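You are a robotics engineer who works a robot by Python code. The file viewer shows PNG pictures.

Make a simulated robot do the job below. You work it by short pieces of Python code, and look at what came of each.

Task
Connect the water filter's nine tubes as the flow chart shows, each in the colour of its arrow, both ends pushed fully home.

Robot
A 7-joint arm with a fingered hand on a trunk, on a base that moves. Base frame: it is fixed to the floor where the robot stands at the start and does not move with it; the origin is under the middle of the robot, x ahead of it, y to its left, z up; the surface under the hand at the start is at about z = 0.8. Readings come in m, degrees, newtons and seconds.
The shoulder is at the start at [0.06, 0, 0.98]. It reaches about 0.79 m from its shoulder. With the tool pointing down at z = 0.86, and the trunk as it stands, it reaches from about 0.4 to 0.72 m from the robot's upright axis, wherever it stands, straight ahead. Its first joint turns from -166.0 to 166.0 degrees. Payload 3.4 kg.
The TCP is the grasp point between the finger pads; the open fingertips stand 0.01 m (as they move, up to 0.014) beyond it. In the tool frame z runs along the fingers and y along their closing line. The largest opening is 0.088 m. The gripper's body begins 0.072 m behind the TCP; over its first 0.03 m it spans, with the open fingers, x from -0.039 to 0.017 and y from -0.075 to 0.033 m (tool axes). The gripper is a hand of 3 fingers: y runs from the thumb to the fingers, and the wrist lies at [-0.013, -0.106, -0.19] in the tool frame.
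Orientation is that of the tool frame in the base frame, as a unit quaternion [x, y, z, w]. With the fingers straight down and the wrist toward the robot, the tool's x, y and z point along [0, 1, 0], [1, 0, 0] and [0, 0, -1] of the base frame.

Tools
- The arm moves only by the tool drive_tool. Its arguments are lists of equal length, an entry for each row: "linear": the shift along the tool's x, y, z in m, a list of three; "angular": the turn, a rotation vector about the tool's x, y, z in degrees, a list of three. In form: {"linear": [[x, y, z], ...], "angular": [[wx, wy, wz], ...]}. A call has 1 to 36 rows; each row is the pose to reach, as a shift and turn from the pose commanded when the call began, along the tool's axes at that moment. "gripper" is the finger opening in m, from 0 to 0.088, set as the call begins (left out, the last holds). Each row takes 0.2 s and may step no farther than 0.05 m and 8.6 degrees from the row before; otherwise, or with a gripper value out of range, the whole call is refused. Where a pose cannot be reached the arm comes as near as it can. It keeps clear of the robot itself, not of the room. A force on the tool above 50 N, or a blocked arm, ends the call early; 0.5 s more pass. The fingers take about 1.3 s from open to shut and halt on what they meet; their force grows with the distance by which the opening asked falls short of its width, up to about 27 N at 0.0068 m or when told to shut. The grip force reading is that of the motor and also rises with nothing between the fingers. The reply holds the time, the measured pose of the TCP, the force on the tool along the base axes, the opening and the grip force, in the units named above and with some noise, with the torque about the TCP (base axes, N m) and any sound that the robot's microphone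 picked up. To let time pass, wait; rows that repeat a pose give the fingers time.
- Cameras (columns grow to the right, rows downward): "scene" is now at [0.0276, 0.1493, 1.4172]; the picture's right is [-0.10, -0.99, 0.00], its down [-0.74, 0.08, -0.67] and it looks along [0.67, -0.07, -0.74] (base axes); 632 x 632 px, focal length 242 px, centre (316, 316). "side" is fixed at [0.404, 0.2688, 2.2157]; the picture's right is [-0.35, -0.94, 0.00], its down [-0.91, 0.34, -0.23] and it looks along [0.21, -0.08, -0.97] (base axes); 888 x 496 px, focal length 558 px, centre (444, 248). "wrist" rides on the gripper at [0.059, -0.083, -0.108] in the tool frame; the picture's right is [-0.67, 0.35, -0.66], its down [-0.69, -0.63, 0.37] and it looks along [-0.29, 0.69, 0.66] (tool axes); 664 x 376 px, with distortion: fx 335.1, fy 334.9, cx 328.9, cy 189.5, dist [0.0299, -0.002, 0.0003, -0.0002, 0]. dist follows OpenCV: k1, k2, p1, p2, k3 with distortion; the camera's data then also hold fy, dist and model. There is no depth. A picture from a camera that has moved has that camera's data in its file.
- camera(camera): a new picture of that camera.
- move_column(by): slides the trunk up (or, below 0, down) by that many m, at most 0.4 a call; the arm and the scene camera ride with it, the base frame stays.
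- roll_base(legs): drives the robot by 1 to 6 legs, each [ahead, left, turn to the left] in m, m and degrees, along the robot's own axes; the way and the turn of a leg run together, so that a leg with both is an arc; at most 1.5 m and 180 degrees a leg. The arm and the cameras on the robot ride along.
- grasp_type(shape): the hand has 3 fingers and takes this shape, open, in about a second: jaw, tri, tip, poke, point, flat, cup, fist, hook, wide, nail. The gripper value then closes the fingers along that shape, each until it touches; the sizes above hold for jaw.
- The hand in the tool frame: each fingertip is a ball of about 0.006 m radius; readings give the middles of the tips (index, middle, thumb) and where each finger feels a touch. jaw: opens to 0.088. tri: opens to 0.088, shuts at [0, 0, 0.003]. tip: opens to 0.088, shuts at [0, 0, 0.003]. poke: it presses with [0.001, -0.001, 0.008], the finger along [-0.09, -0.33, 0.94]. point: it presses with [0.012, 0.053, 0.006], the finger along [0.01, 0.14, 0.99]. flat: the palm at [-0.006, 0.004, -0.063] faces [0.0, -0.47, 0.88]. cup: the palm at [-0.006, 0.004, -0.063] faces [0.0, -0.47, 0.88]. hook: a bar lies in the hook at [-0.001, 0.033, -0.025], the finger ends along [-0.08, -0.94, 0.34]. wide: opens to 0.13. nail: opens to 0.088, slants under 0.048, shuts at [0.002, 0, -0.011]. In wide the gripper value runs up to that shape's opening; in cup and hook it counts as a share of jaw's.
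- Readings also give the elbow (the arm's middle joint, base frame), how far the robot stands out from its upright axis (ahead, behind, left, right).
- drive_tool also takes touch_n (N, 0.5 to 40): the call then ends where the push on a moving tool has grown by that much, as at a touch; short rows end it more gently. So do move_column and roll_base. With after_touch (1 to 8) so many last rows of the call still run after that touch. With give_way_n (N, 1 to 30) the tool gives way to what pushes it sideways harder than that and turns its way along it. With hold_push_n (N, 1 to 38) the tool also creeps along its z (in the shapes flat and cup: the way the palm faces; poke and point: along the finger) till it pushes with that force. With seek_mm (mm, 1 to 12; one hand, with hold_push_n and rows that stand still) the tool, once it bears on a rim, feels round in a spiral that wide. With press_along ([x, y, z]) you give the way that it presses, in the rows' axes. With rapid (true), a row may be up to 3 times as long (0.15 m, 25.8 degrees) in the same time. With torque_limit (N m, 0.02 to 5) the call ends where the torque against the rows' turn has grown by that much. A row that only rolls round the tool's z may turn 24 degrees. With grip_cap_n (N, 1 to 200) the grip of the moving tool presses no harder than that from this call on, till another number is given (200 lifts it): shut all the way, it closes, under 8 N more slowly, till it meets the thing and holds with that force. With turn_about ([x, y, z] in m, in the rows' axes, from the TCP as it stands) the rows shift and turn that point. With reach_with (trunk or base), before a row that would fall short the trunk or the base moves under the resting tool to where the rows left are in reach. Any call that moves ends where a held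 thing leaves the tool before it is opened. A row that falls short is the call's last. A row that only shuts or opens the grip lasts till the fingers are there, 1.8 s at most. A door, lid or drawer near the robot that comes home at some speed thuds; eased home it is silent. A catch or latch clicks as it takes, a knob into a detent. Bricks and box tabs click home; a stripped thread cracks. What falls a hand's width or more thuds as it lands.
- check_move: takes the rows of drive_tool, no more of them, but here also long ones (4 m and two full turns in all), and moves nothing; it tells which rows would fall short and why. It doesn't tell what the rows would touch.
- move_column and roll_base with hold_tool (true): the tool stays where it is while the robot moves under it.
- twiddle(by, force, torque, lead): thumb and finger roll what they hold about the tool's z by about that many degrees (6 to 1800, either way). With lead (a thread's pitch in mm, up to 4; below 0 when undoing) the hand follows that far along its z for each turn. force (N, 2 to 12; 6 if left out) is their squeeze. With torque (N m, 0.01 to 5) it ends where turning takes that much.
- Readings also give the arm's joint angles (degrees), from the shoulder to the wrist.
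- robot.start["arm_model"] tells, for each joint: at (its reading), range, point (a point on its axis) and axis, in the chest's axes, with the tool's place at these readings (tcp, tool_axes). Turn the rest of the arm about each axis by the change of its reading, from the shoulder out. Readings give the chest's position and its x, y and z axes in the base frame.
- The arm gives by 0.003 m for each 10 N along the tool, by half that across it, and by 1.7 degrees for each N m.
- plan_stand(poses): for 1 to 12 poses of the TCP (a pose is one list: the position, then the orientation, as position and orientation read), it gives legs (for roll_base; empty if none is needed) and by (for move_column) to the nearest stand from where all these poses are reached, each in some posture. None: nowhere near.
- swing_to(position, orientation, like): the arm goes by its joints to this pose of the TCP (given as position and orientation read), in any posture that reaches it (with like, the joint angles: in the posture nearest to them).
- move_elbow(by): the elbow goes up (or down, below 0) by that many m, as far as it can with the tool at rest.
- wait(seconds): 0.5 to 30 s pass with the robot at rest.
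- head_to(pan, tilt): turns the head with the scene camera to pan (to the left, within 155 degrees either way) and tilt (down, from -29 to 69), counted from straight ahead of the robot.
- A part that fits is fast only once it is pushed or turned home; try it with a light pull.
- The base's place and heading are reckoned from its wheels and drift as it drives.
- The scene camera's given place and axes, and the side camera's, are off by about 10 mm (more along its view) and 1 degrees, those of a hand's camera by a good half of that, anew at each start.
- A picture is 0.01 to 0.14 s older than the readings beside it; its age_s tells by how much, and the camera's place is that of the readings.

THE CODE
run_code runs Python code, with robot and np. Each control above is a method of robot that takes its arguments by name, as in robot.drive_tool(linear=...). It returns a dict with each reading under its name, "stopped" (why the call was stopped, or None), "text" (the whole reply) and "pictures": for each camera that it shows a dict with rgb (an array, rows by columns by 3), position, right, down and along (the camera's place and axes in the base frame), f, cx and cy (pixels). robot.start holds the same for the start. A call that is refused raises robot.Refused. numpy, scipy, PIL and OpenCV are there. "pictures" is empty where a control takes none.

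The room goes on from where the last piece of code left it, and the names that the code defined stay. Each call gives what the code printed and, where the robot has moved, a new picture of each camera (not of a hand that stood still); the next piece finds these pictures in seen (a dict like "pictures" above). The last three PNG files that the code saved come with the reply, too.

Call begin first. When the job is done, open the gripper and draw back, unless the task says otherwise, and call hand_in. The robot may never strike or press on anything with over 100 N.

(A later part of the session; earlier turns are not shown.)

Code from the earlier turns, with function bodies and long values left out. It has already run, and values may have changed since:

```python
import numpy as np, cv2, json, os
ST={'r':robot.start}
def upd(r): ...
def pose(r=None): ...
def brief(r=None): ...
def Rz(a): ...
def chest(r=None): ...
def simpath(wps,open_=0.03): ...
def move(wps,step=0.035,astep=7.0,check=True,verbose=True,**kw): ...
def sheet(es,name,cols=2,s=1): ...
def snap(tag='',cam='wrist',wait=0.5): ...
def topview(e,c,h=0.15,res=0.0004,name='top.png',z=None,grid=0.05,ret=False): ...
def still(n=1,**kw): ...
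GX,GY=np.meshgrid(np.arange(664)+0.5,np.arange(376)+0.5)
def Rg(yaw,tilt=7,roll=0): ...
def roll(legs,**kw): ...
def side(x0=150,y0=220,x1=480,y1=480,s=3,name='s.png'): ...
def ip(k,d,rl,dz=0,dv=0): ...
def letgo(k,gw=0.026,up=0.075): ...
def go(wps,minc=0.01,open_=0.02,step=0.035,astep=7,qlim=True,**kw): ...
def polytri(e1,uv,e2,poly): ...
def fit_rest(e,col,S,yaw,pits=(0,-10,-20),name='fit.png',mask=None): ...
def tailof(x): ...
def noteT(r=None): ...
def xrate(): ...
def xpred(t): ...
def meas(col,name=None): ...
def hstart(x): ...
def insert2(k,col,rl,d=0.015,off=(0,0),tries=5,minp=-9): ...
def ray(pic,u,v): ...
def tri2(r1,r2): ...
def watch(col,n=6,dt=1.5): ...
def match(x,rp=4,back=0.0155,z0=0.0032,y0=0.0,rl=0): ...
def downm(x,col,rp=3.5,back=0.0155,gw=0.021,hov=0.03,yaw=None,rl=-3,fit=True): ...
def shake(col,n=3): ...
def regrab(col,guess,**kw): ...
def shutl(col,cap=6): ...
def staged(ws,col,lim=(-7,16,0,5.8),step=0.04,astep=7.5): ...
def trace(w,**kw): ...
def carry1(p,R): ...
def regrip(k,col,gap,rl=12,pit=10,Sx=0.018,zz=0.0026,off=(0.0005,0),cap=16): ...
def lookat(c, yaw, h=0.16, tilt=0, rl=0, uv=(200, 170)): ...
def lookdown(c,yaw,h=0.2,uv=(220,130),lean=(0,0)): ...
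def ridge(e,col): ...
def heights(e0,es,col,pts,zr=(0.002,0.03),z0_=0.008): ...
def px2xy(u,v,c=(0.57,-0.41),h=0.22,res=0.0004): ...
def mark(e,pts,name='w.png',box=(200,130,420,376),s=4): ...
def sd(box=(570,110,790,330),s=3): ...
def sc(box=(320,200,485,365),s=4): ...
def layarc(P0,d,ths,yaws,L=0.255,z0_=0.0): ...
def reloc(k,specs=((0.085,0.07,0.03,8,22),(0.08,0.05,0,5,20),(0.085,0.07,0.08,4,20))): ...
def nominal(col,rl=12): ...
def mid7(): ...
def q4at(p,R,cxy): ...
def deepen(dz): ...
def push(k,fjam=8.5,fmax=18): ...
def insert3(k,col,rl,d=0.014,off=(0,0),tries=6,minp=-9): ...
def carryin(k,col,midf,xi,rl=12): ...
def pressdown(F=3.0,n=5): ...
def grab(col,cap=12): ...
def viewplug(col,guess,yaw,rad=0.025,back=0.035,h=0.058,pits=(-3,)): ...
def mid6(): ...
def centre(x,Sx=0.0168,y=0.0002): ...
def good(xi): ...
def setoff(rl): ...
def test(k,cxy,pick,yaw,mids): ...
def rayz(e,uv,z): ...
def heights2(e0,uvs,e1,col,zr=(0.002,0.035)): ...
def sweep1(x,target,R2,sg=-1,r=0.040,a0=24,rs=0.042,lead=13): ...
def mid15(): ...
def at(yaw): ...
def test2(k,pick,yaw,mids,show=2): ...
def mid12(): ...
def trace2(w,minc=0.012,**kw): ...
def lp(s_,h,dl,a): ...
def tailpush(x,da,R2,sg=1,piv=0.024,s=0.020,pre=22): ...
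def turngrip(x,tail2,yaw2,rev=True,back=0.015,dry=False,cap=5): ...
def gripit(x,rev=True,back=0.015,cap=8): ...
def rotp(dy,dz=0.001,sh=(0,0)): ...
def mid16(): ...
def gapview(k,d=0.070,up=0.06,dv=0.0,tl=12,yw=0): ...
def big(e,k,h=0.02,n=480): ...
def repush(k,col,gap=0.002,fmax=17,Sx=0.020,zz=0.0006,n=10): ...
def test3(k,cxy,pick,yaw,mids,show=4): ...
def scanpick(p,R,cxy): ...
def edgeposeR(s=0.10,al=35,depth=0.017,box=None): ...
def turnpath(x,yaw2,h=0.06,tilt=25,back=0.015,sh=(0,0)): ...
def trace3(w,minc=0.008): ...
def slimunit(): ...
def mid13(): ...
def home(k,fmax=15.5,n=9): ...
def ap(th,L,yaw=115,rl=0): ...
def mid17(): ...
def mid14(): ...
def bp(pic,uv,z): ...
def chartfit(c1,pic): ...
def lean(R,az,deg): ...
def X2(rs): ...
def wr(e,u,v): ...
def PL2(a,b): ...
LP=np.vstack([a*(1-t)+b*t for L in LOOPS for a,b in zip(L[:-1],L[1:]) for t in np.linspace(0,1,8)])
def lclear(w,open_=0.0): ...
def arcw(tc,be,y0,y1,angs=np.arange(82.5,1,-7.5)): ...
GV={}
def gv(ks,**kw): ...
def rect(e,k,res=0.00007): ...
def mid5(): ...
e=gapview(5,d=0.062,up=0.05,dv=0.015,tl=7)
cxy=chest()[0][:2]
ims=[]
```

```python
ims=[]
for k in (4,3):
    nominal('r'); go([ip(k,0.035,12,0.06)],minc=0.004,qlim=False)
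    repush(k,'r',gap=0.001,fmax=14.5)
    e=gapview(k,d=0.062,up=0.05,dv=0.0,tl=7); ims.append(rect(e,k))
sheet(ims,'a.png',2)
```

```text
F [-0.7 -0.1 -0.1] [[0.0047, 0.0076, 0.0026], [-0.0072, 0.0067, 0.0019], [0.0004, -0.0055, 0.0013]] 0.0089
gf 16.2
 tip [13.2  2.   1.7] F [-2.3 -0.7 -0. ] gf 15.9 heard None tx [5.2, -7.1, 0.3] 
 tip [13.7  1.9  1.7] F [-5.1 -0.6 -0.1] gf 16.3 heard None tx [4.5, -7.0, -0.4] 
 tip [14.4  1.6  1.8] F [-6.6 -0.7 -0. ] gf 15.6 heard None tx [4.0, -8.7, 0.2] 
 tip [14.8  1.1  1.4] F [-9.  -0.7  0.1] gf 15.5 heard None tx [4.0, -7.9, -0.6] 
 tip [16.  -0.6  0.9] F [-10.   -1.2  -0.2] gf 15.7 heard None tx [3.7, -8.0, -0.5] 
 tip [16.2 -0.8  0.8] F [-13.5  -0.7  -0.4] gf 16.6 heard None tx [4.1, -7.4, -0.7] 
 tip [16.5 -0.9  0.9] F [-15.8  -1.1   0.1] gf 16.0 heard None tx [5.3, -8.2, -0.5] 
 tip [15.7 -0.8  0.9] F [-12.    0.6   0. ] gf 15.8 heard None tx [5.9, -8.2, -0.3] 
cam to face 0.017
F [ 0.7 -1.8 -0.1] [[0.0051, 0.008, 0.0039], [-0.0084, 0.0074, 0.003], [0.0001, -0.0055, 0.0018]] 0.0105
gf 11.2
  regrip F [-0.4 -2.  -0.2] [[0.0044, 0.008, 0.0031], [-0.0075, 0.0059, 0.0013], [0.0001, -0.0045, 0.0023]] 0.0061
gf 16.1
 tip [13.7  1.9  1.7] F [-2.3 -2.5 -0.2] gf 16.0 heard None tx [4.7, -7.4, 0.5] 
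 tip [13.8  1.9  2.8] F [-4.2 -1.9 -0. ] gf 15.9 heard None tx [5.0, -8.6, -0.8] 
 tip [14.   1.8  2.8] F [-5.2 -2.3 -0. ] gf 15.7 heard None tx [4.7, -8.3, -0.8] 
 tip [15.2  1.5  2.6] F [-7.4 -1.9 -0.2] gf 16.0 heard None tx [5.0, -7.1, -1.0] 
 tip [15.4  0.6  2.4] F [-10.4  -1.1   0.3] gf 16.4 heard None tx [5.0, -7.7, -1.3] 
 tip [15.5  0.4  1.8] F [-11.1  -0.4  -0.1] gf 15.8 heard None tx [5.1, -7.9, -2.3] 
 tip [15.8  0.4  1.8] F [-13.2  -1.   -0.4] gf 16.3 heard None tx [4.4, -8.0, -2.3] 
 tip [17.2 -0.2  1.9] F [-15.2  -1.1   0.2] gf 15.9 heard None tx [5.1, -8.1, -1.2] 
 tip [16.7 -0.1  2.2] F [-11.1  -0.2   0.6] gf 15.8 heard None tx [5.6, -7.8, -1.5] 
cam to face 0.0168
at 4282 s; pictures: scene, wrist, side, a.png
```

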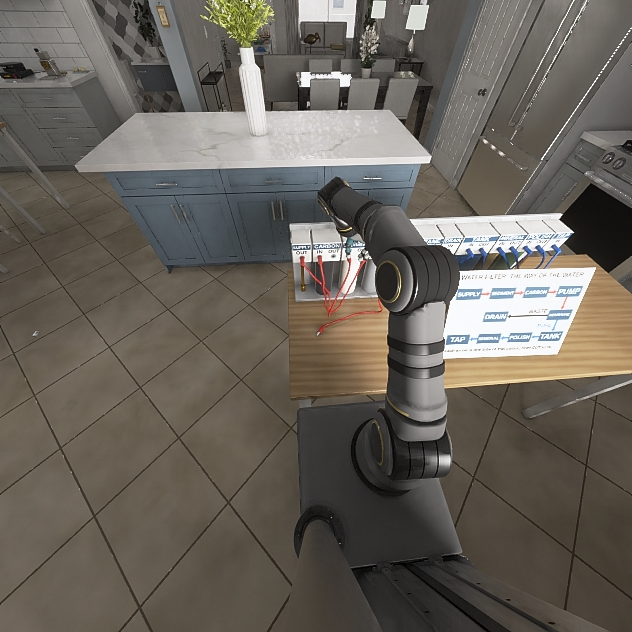

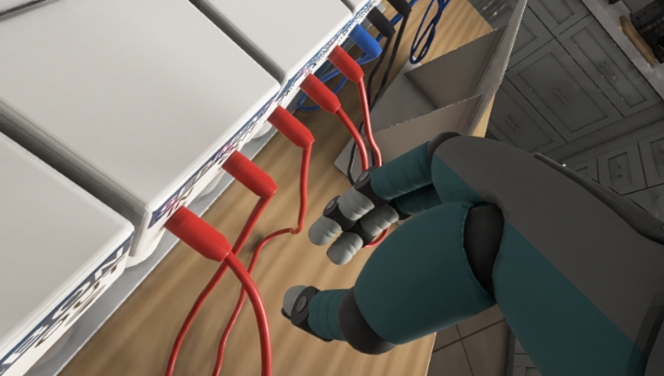

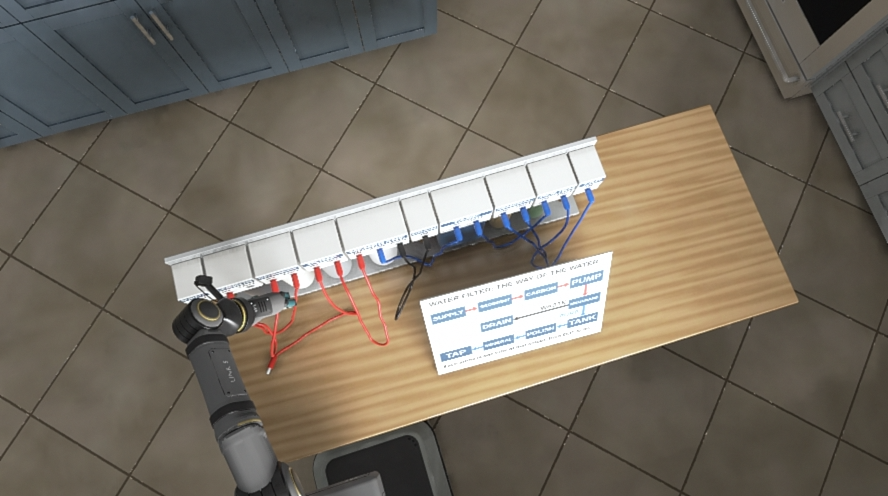

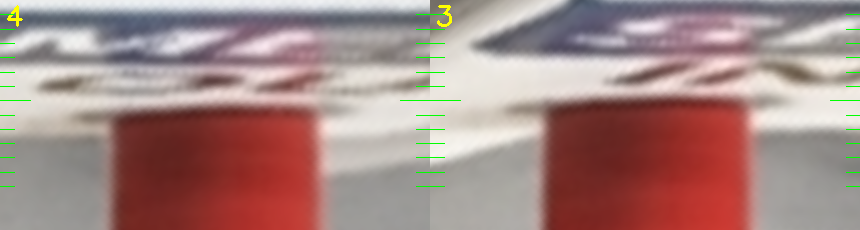

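```python
nominal('r')
w=[((0.61,0.53,1.09),Rg(5,6,6)),((0.55,0.545,1.03),Rg(30,4,0)),((0.525,0.56,0.94),Rg(55,4,0)),((0.525,0.565,0.88),Rg(62,4,0))]
print(lclear(w,0.02)); trace3(w)
e=snap(); topview(e,(0.57,0.58),h=0.09,res=0.00025,name='a.png',grid=0.02); ED=e
```

```text
[0.091, 0.088, 0.069, 0.06]
[0.61 0.53 1.09] [2.9, 15.6, 17.7, 93.6, -38.4, 73.4, 110.6] {'table': 0.2814, 'unit': 0.1134, 'chart': 0.249, 'low': 0.1563} t 4282.5
[0.55  0.545 1.03 ] [2.1, 2.1, 19.4, 123.2, -47.2, 50.6, 105.6] {'table': 0.2233, 'unit': 0.1581, 'chart': 0.2611, 'low': 0.1836} t 4284.7
[0.525 0.56  0.94 ] [2.4, 5.2, 17.0, 140.4, -79.6, 25.2, 119.2] {'table': 0.1367, 'unit': 0.172, 'chart': 0.2752, 'low': 0.1853} t 4286.1
[0.525 0.565 0.88 ] [2.2, 18.9, 15.8, 141.7, -117.6, 26.9, 151.3] {'table': 0.0726, 'unit': 0.1737, 'chart': 0.278, 'low': 0.187} t 4287.1
at 4288 s; pictures: scene, wrist, side, a.png
```

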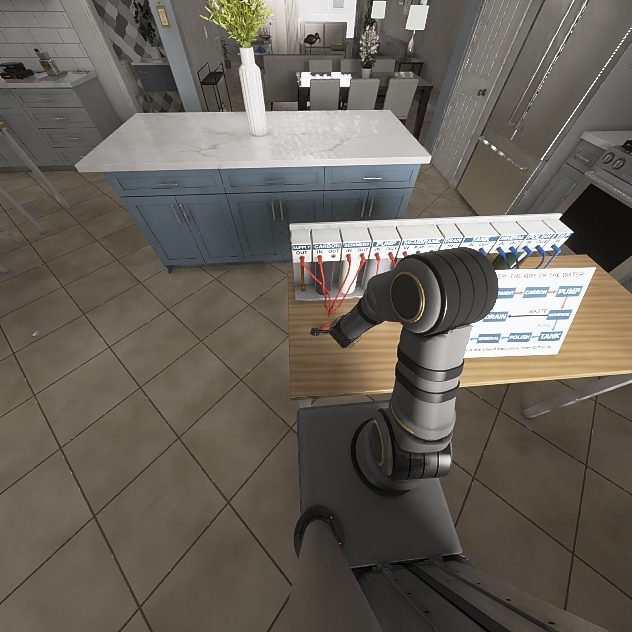

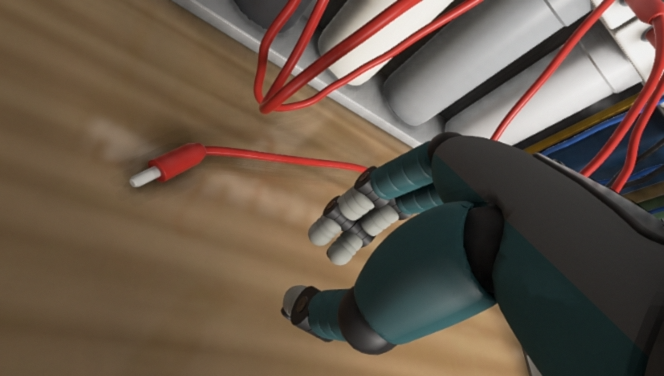

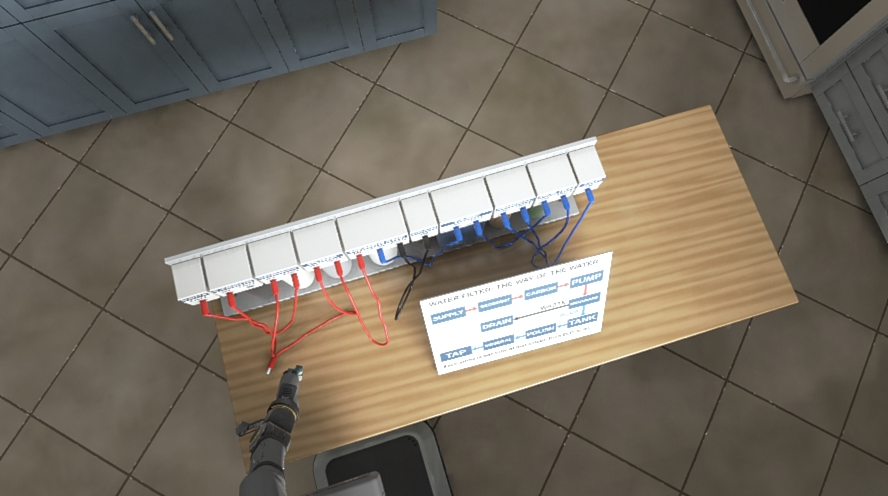

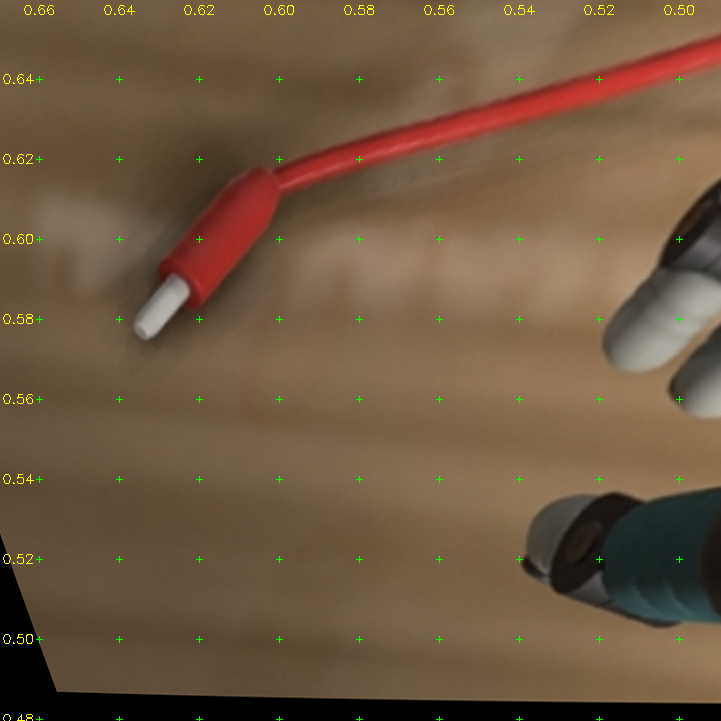

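```python
w=[((0.53,0.45,0.87),Rg(55,4,0))]; print(lclear(w,0.02)); trace3(w); EE=snap()
w=[((0.575,0.45,0.98),Rg(45,0,0))]; print(lclear(w,0.02)); trace3(w); EF=snap()
sheet([EE,EF],'a.png',1,1.6)
```

```text
[0.039]
[0.53 0.45 0.87] [28.9, 23.6, 19.6, 138.4, -138.2, 23.6, 155.3] {'table': 0.0627, 'unit': 0.1613, 'chart': 0.1643, 'low': 0.1743} t 4289.1
[0.055]
[0.575 0.45  0.98 ] [16.8, 9.4, 14.8, 124.6, -59.6, 28.9, 88.5] {'table': 0.1767, 'unit': 0.1201, 'chart': 0.1695, 'low': 0.1371} t 4290.9
at 4291 s; pictures: scene, wrist, side, a.png
```

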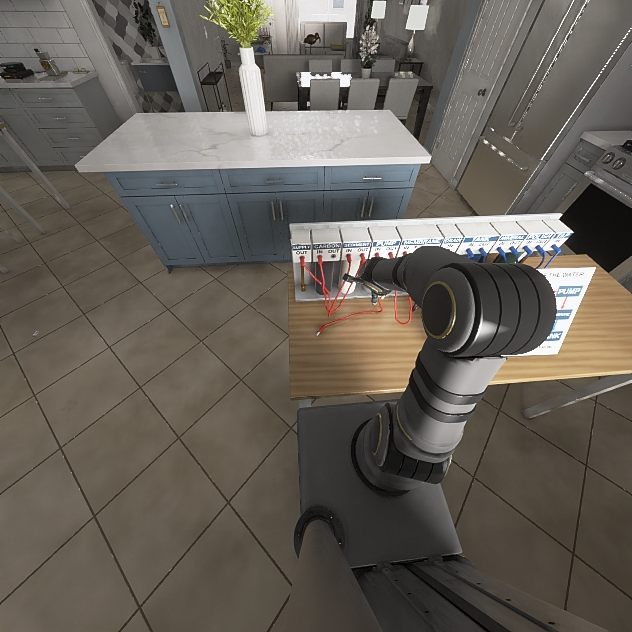

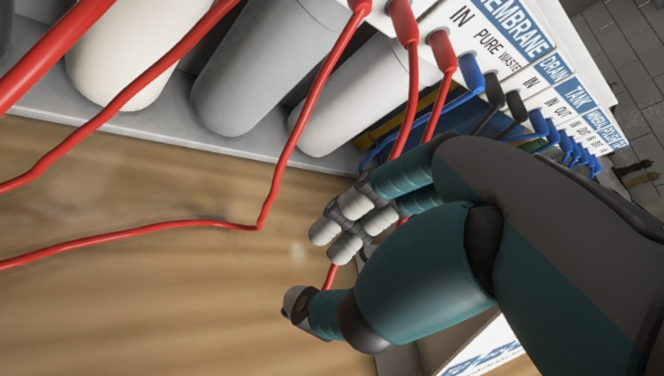

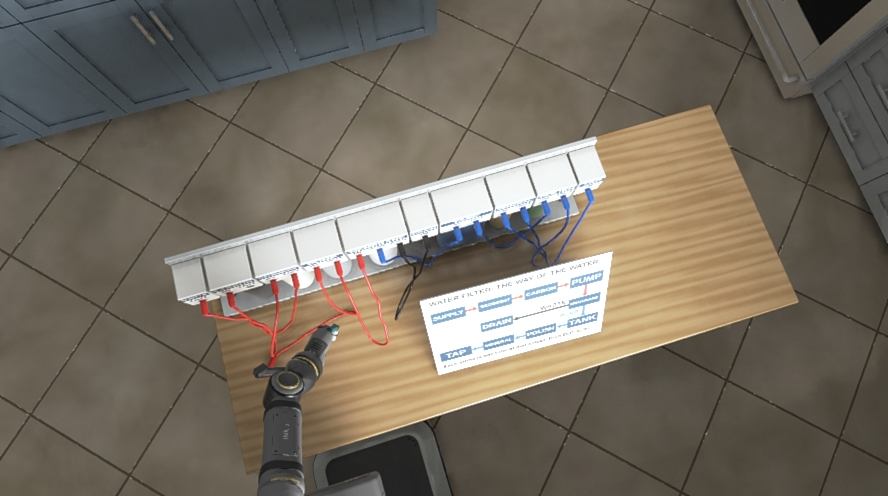

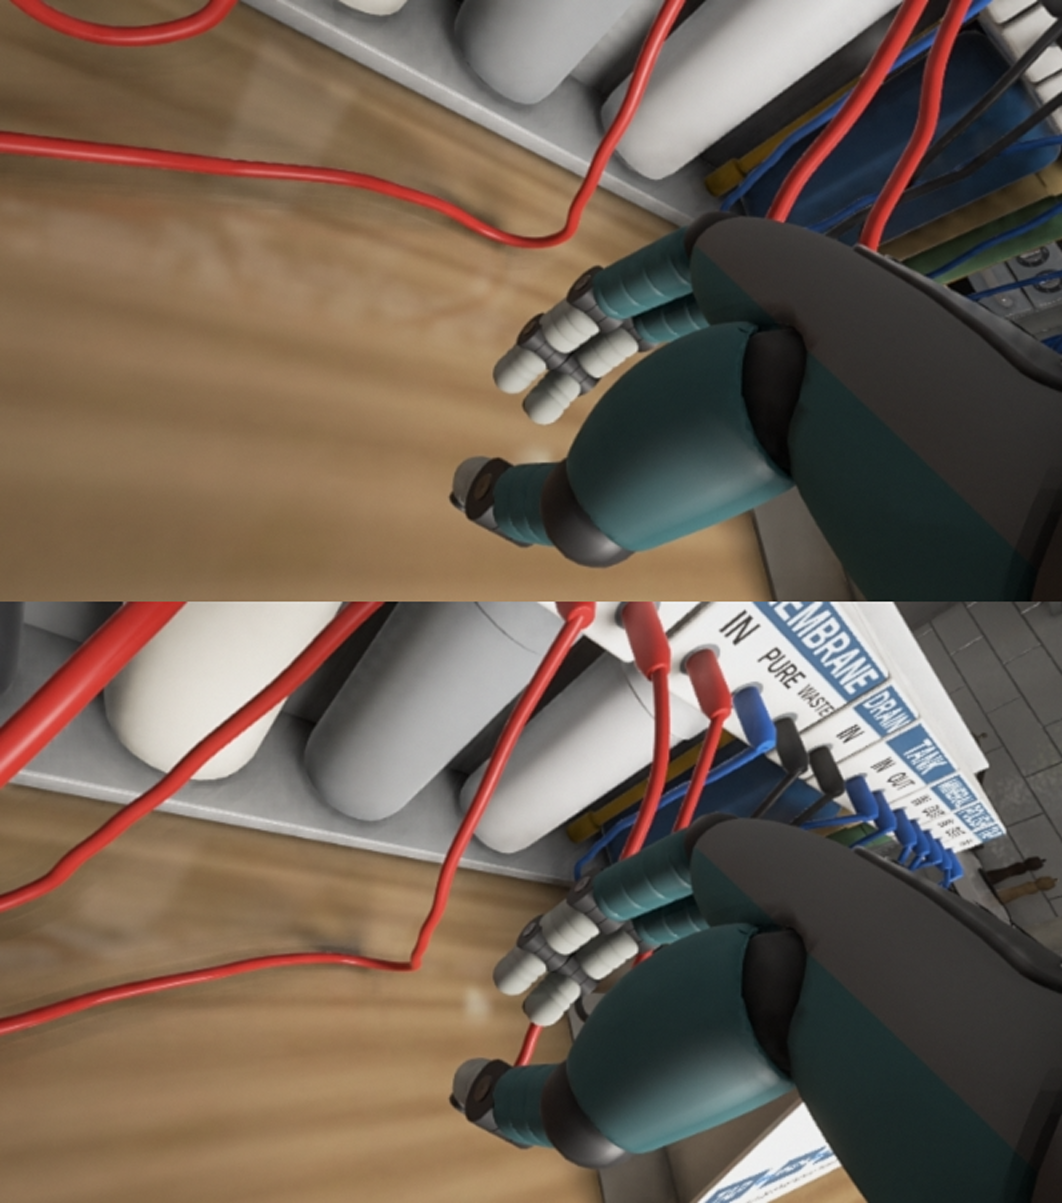

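```python
pf=np.array([(u/1.6,(v-602)/1.6) for u,v in [(0,1027),(100,998),(200,975),(300,959),(350,960),(390,966),(413,964),(422,935),(437,915),(450,868),(490,785),(520,715),(570,630)]])
RP=[polytri(EE,(u/1.6,v/1.6),EF,pf) for u,v in [(60,147),(150,158),(250,168),(350,178),(430,200),(490,232),(530,241),(567,232),(578,200),(600,160),(630,105),(670,15)]]
for x_,er in RP: print(x_.round(3),er)
x=fit_rest(ED,'r',np.array([0.588,0.624]),141,pits=(-3,),mask=GX<352); print(x,tailof(x))
```

```text
[0.621 0.56  0.815] 15.4
[0.627 0.54  0.814] 0.1
[0.635 0.513 0.815] 0.4
[0.641 0.479 0.819] 0.0
[0.648 0.441 0.815] 0.1
[0.651 0.401 0.804] 0.0
[0.643 0.385 0.815] 0.2
[0.686 0.325 0.787] 0.1
[0.631 0.398 0.862] 0.0
[0.749 0.294 0.802] 0.0
[0.75  0.311 0.847] 0.1
[0.622 0.44  0.941] 0.0
  [  0.5868   0.6255   0.8079 139.0202   0.9918] -> [  0.5874   0.6254   0.8068 138.9536  -0.3671] res 0.12 w 0.87 c 10.6 low 0.0
in hand S [79.8 28.7 76.7] yaw -77.4 pitch 1.2
[  0.5874   0.6254   0.8068 138.9536  -0.3671] [0.6131 0.6031 0.8071]
at 4291 s; pictures: fit.png
```

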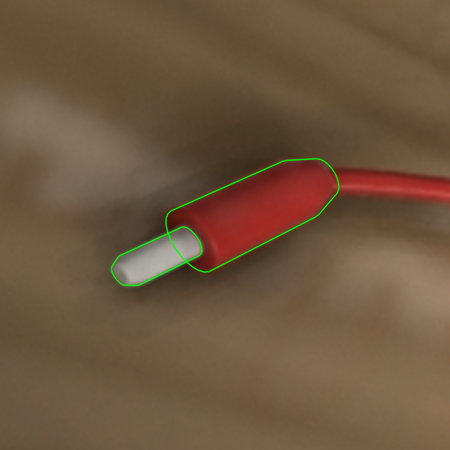

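```python
LP=np.vstack([LP]+[a*(1-t)+b*t for a,b in [(np.array([0.64,0.385,0.82]),np.array([0.65,0.395,0.9])),(np.array([0.65,0.395,0.9]),np.array([0.70,0.414,1.02]))] for t in np.linspace(0,1,10)])
for pt in ((0.635,0.512),(0.639,0.495)):
  for yw in (80,90,100,110):
    for ln in (0,12):
        R=lean(Rg(yw,0,0),0,ln);p=np.array([*pt,0.8105]);w=[((0.56,0.49,0.90),R),(p+[-0.02,0,0.035],R),(p+[0,0,0.025],R),(p,R)]
        print(pt,yw,ln,lclear(w,0.016),simpath(w,0.016)[1:])
```

```text
(0.635, 0.512) 80 0 [0.069, 0.026, 0.01, 0.01] (0.0002, array([  21.,   47.,   21.,  112., -141.,   20.,  134.]), 13.0)
(0.635, 0.512) 80 12 [0.078, 0.036, 0.016, 0.019] (0.0001, array([  41.,   58.,   39.,  119., -161.,   40.,  135.]), 2.0)
(0.635, 0.512) 90 0 [0.066, 0.025, 0.007, 0.008] (0.0001, array([  30.,   49.,   28.,  112., -149.,   16.,  126.]), 11.2)
(0.635, 0.512) 90 12 [0.074, 0.035, 0.015, 0.016] (0.0002, array([  57.,   69.,   52.,  118., -162.,   37.,  110.]), 2.0)
(0.635, 0.512) 100 0 [0.064, 0.026, 0.006, 0.007] (0.0002, array([  39.,   53.,   35.,  110., -148.,   11.,  110.]), 14.7)
(0.635, 0.512) 100 12 [0.07, 0.036, 0.015, 0.014] (0.0002, array([  62.,   73.,   55.,  117., -162.,   29.,   96.]), 2.0)
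(0.635, 0.512) 110 0 [0.062, 0.025, 0.007, 0.006] (0.0002, array([  9.,  47.,  -1., 107., -72., -20.,  44.]), 15.3)
(0.635, 0.512) 110 12 [0.068, 0.034, 0.015, 0.014] (0.0002, array([  62.,   72.,   54.,  114., -162.,   20.,   87.]), 2.0)
(0.639, 0.495) 80 0 [0.069, 0.031, 0.015, 0.02] (0.0002, array([  23.,   48.,   20.,  111., -143.,   18.,  134.]), 13.0)
(0.639, 0.495) 80 12 [0.078, 0.038, 0.025, 0.029] (0.0001, array([  45.,   59.,   40.,  118., -162.,   38.,  133.]), 2.0)
(0.639, 0.495) 90 0 [0.066, 0.028, 0.012, 0.016] (0.0001, array([  32.,   50.,   27.,  110., -150.,   14.,  126.]), 11.2)
(0.639, 0.495) 90 12 [0.074, 0.036, 0.021, 0.026] (0.0001, array([  59.,   70.,   52.,  117., -162.,   34.,  107.]), 2.0)
(0.639, 0.495) 100 0 [0.064, 0.027, 0.011, 0.013] (0.0002, array([  40.,   54.,   34.,  108., -149.,    9.,  110.]), 14.6)
(0.639, 0.495) 100 12 [0.07, 0.035, 0.018, 0.022] (0.0002, array([  63.,   72.,   54.,  115., -162.,   26.,   95.]), 2.0)
(0.639, 0.495) 110 0 [0.062, 0.027, 0.01, 0.012] (0.0002, array([ 11.,  48.,  -1., 105., -78., -21.,  48.]), 15.3)
(0.639, 0.495) 110 12 [0.068, 0.036, 0.017, 0.02] (0.0002, array([  63.,   72.,   53.,  112., -162.,   17.,   87.]), 2.0)
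at 4291 s; pictures: none, as the robot has not moved
```

```python
go([((0.555,0.48,0.93),Rg(62,2,0))],qlim=False)
upd(robot.grasp_type(shape='tip')); still(4,gripper=0.018)
RK=lean(Rg(85,0,0),0,4); pK=np.array([0.638,0.497,0.811])
w=[((0.575,0.485,0.88),RK),(pK+[-0.02,0,0.038],RK),(pK+[0,0,0.028],RK)]; print(lclear(w,0.018),simpath(w,0.018))
r=move(w,step=0.02); e=snap(); topview(e,(0.63,0.52),h=0.06,res=0.0002,name='a.png',grid=0.02,z=0.817); print(r['fingertips'])
```

```text
[0.068, 0.03, 0.016] ({'table': 0.033, 'unit': 0.0608, 'chart': 0.1948, 'low': 0.074}, 0.0001, array([  31.,   44.,   27.,  116., -155.,   19.,  138.]), 2.0)
t 4298.7 p [0.6374 0.4963 0.839 ] x [0.09  0.996 0.003] z [ 0.073 -0.003 -0.997] F [-1.3, -0.3, 0.8] w 0.0161 gf 0.1 q [37.6, 46.3, 34.3, 115.8, -146.8, 21.2, 125.2] stop None
[[-0.0001, 0.0153, 0.0028], [-0.0069, -0.0032, -0.0398], [0.0002, -0.0161, 0.0026]]
at 4299 s; pictures: scene, wrist, side, a.png
```

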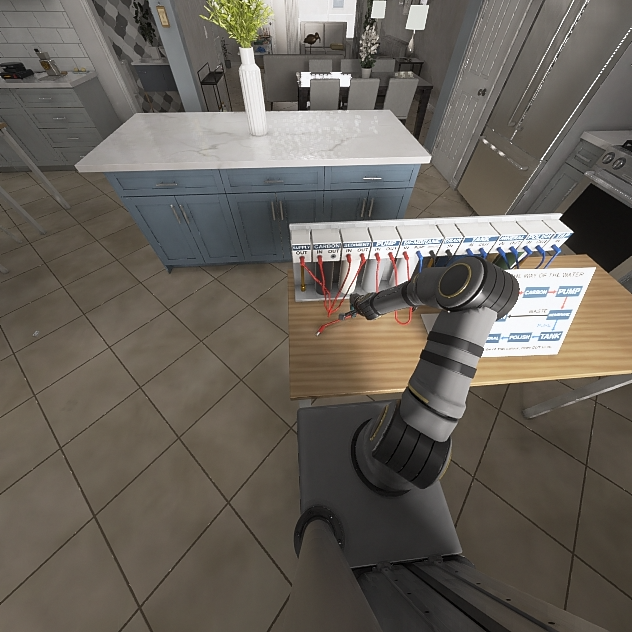

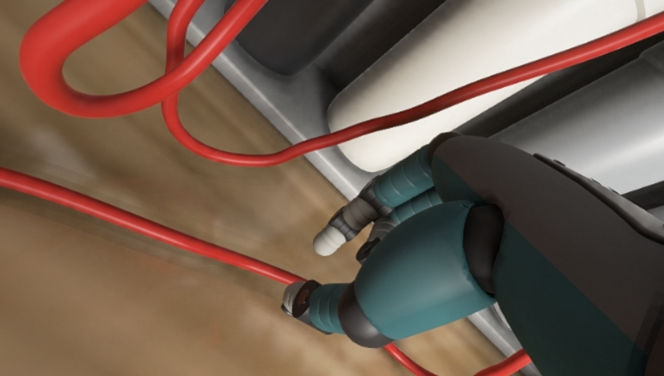

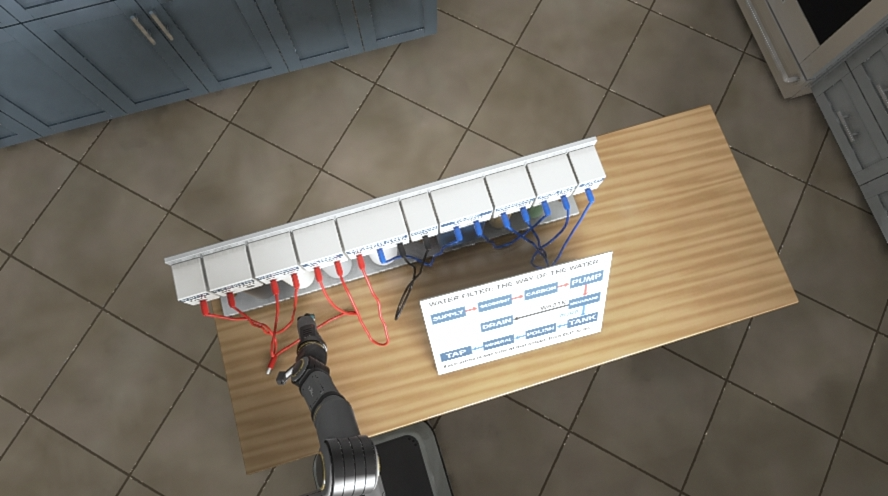

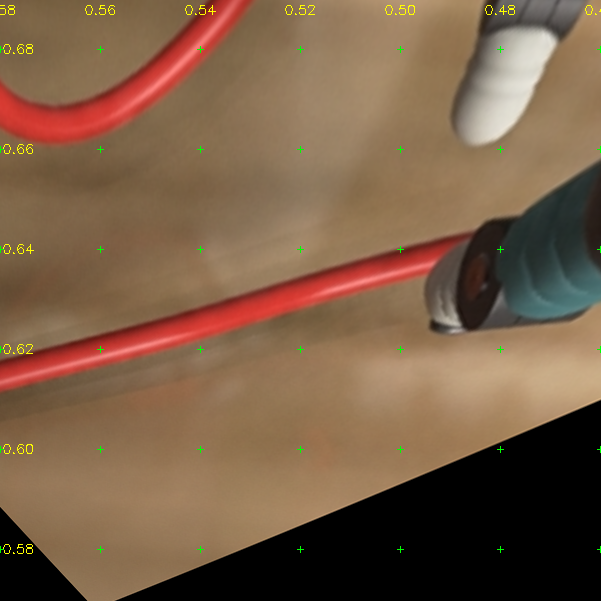

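```python
pK=np.array([0.6368,0.497,0.811])
r=move([(pK,RK)],step=0.005,touch_n=2.5); r=still(4,gripper=0,grip_cap_n=5); print(r.get('touch'),r['width']); ims=[snap()]
cb=np.array([0.648,0.39,0]); 
for a in (9,18,27):
    r=move([(cb+Rz(a)@(pK-cb)+[0,0,0.002],Rz(a*0.4)@RK)],step=0.006,verbose=False); ims.append(snap())
sheet(ims,'a.png',2); brief(); side(230,270,420,420,4,'s.png');
```

```text
t 4301.1 p [0.6382 0.4966 0.8123] x [0.082 0.997 0.01 ] z [ 0.064  0.004 -0.998] F [-0.8, -0.6, 0.8] w 0.0161 gf 0.1 q [38.2, 52.6, 34.5, 113.1, -150.1, 23.2, 124.9] stop None
None 0.0
t 4309.9 p [0.5899 0.4797 0.8137] x [-0.106  0.994  0.005] z [ 0.064  0.012 -0.998] F [-0.1, 0.2, -0.2] w 0.0 gf 4.7 q [61.1, 57.7, 47.6, 122.5, -156.6, 21.4, 105.7] stop None
at 4310 s; pictures: scene, wrist, side, a.png, s.png
```

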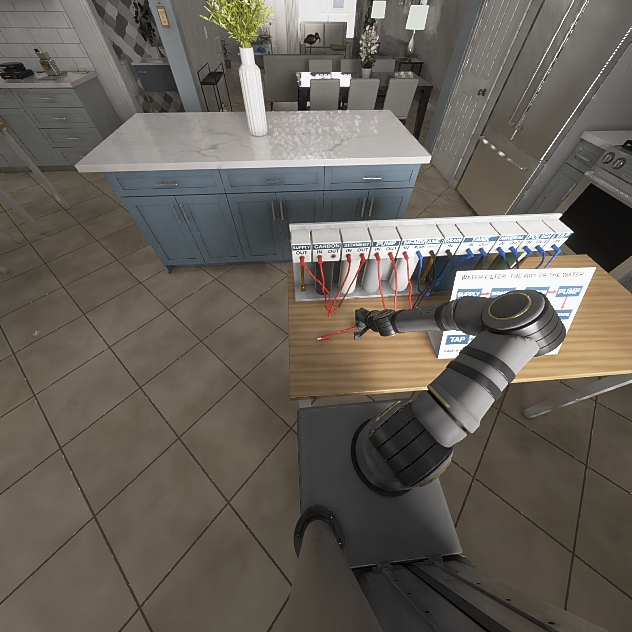

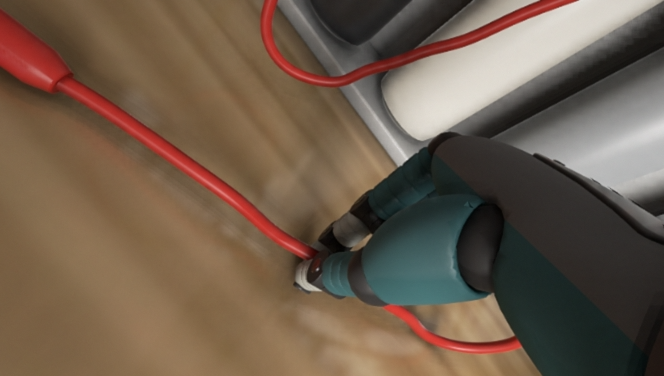

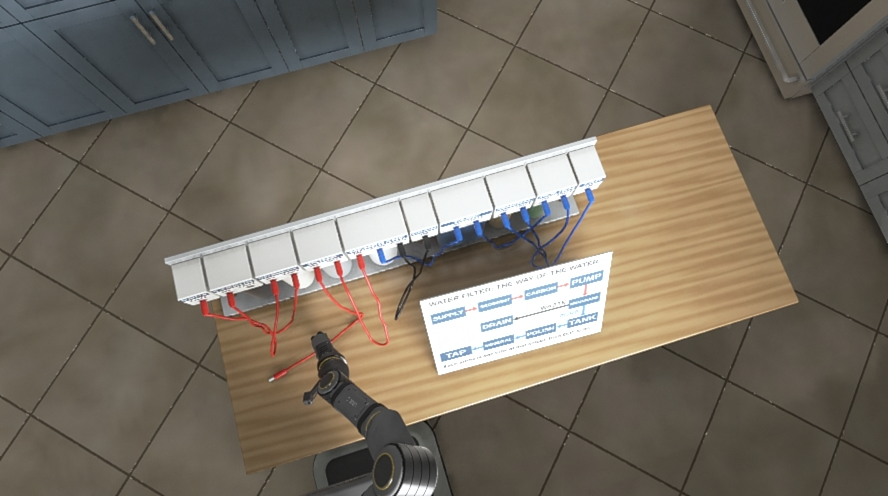

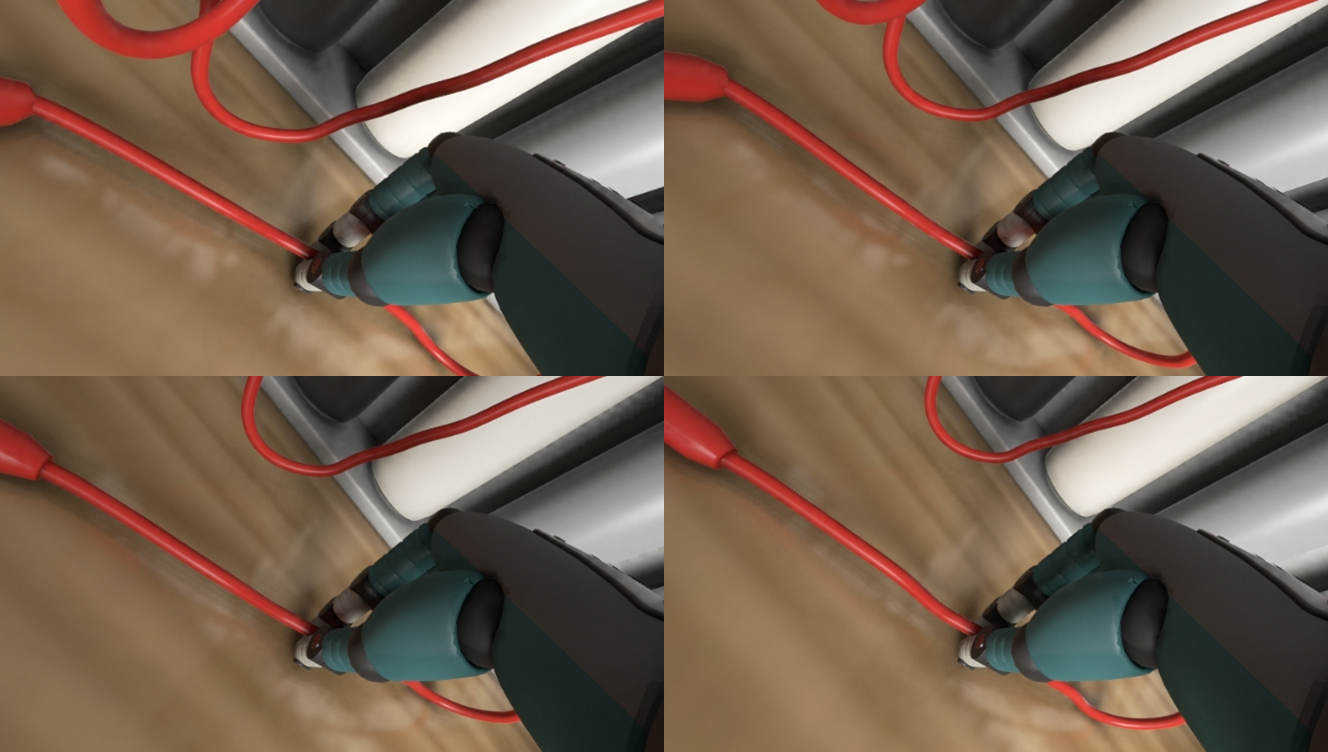

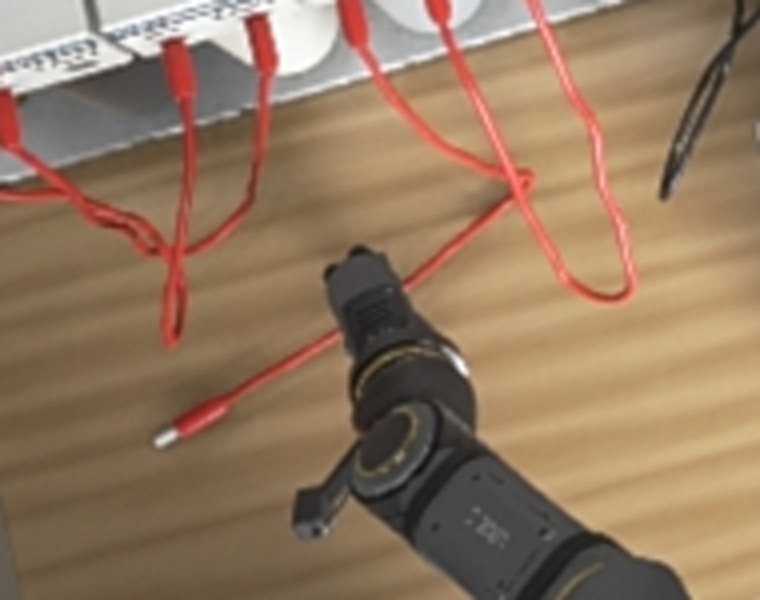

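```python
p,R=pose(); ims=[]; ims2=[]
for dz in (0.02,0.04,0.06):
    r=move([(p+[-0.1*dz,0,dz],R)],step=0.006,verbose=False); ims.append(snap()); ims2.append(sc((300,290,420,360),5))
sheet(ims,'a.png',3); sheet(ims2,'b.png',3); brief()
```

```text
t 4315.9 p [0.5848 0.4803 0.8727] x [-0.105  0.994  0.006] z [ 0.066  0.013 -0.998] F [-0.4, -0.4, 0.0] w 0.0 gf 4.9 q [66.5, 45.8, 55.3, 127.3, -140.4, 16.1, 97.0] stop None
at 4316 s; pictures: scene, wrist, side, a.png, b.png
```

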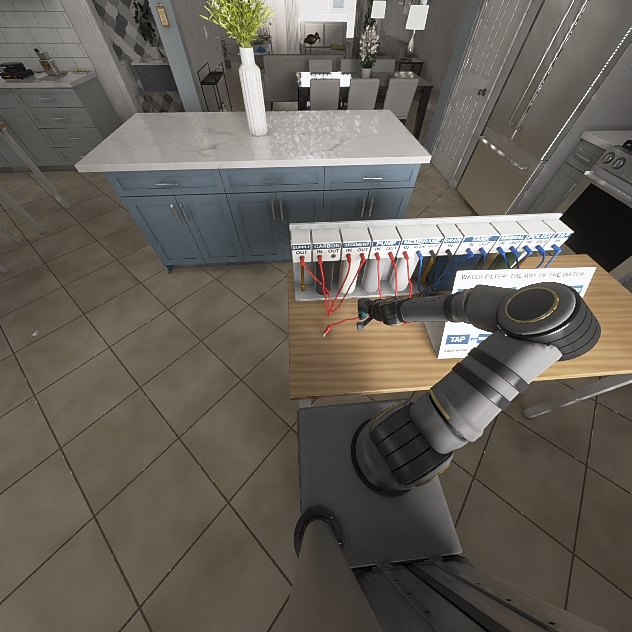

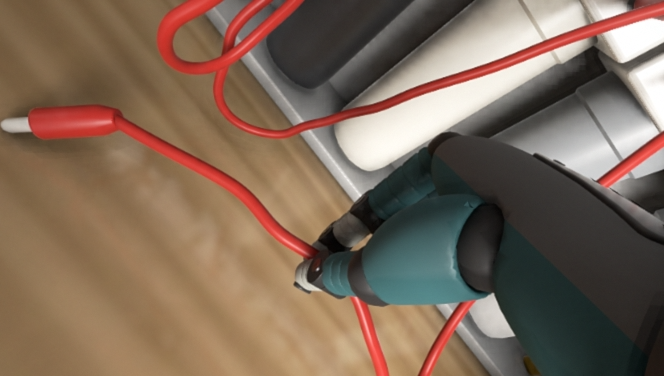

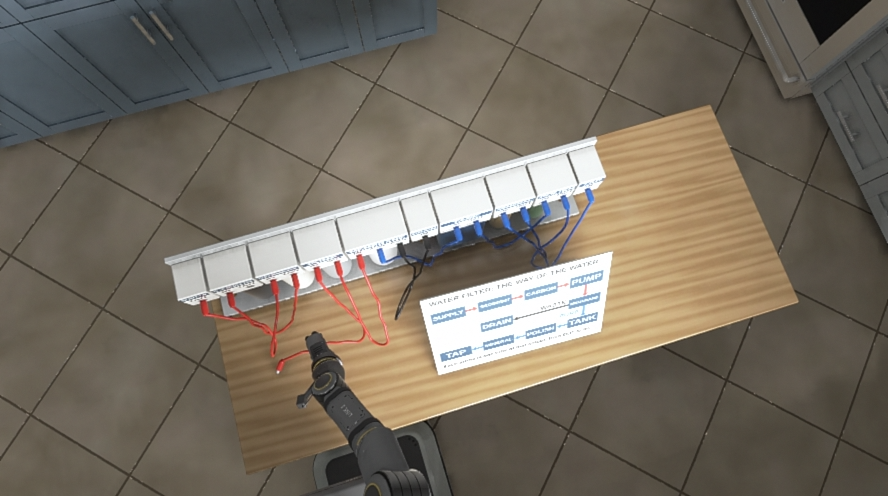

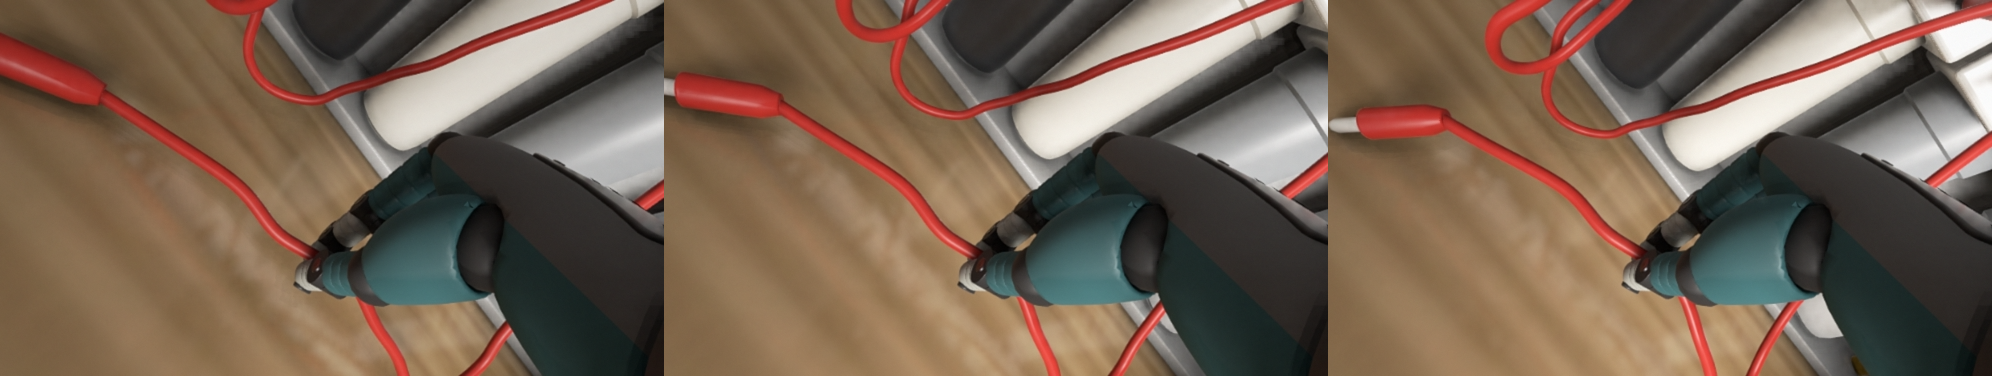

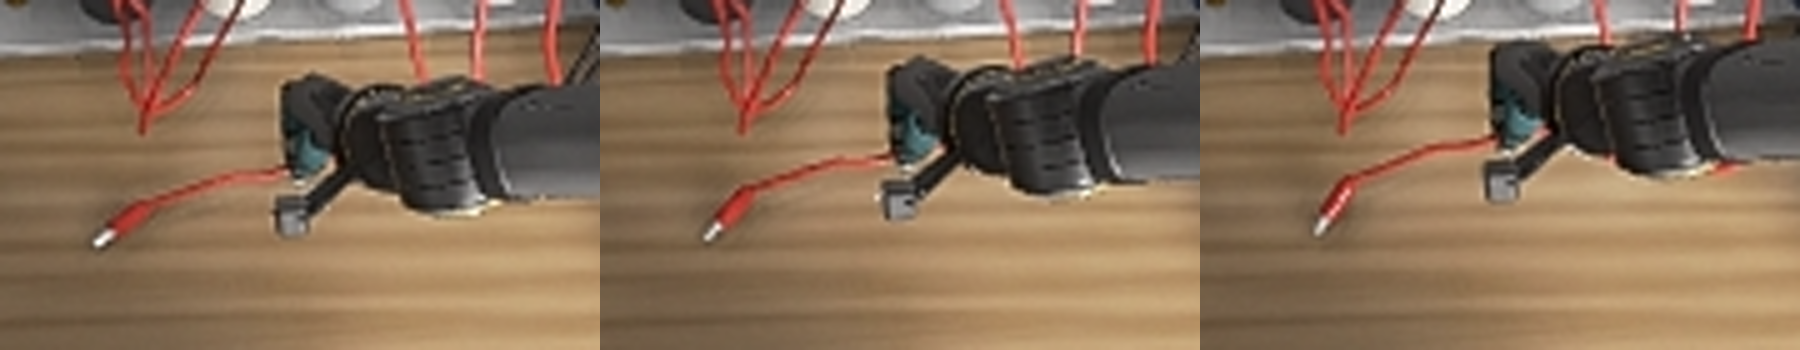

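```python
p,R=pose(); ims=[]; ims2=[]
w=[((0.574,0.495,0.90),lean(Rg(90,0,0),0,3)),((0.566,0.51,0.925),lean(Rg(86,0,0),0,2)),((0.562,0.522,0.95),lean(Rg(84,0,0),0,2))]
print(lclear(w),simpath(w,0))
for a in w:
    r=move([a],step=0.006,verbose=False); ims.append(snap()); ims2.append(np.vstack([sc((300,270,420,350),5),sd((240,320,390,400),4)]))
sheet(ims,'a.png',3); sheet(ims2,'b.png',3); brief()
```

```text
[0.055, 0.054, 0.055] ({'table': 0.081, 'unit': 0.1219, 'chart': 0.1877, 'low': 0.1351}, 0.0001, array([  62.,   14.,   61.,  136., -104.,   11.,   98.]), 10.9)
t 4322.3 p [0.5608 0.522  0.9502] x [0.097 0.995 0.004] z [ 0.028  0.001 -1.   ] F [0.1, 0.4, -0.7] w 0.0 gf 4.6 q [61.4, 13.8, 60.7, 135.6, -100.0, 10.1, 93.6] stop None
at 4322 s; pictures: scene, wrist, side, a.png, b.png
```

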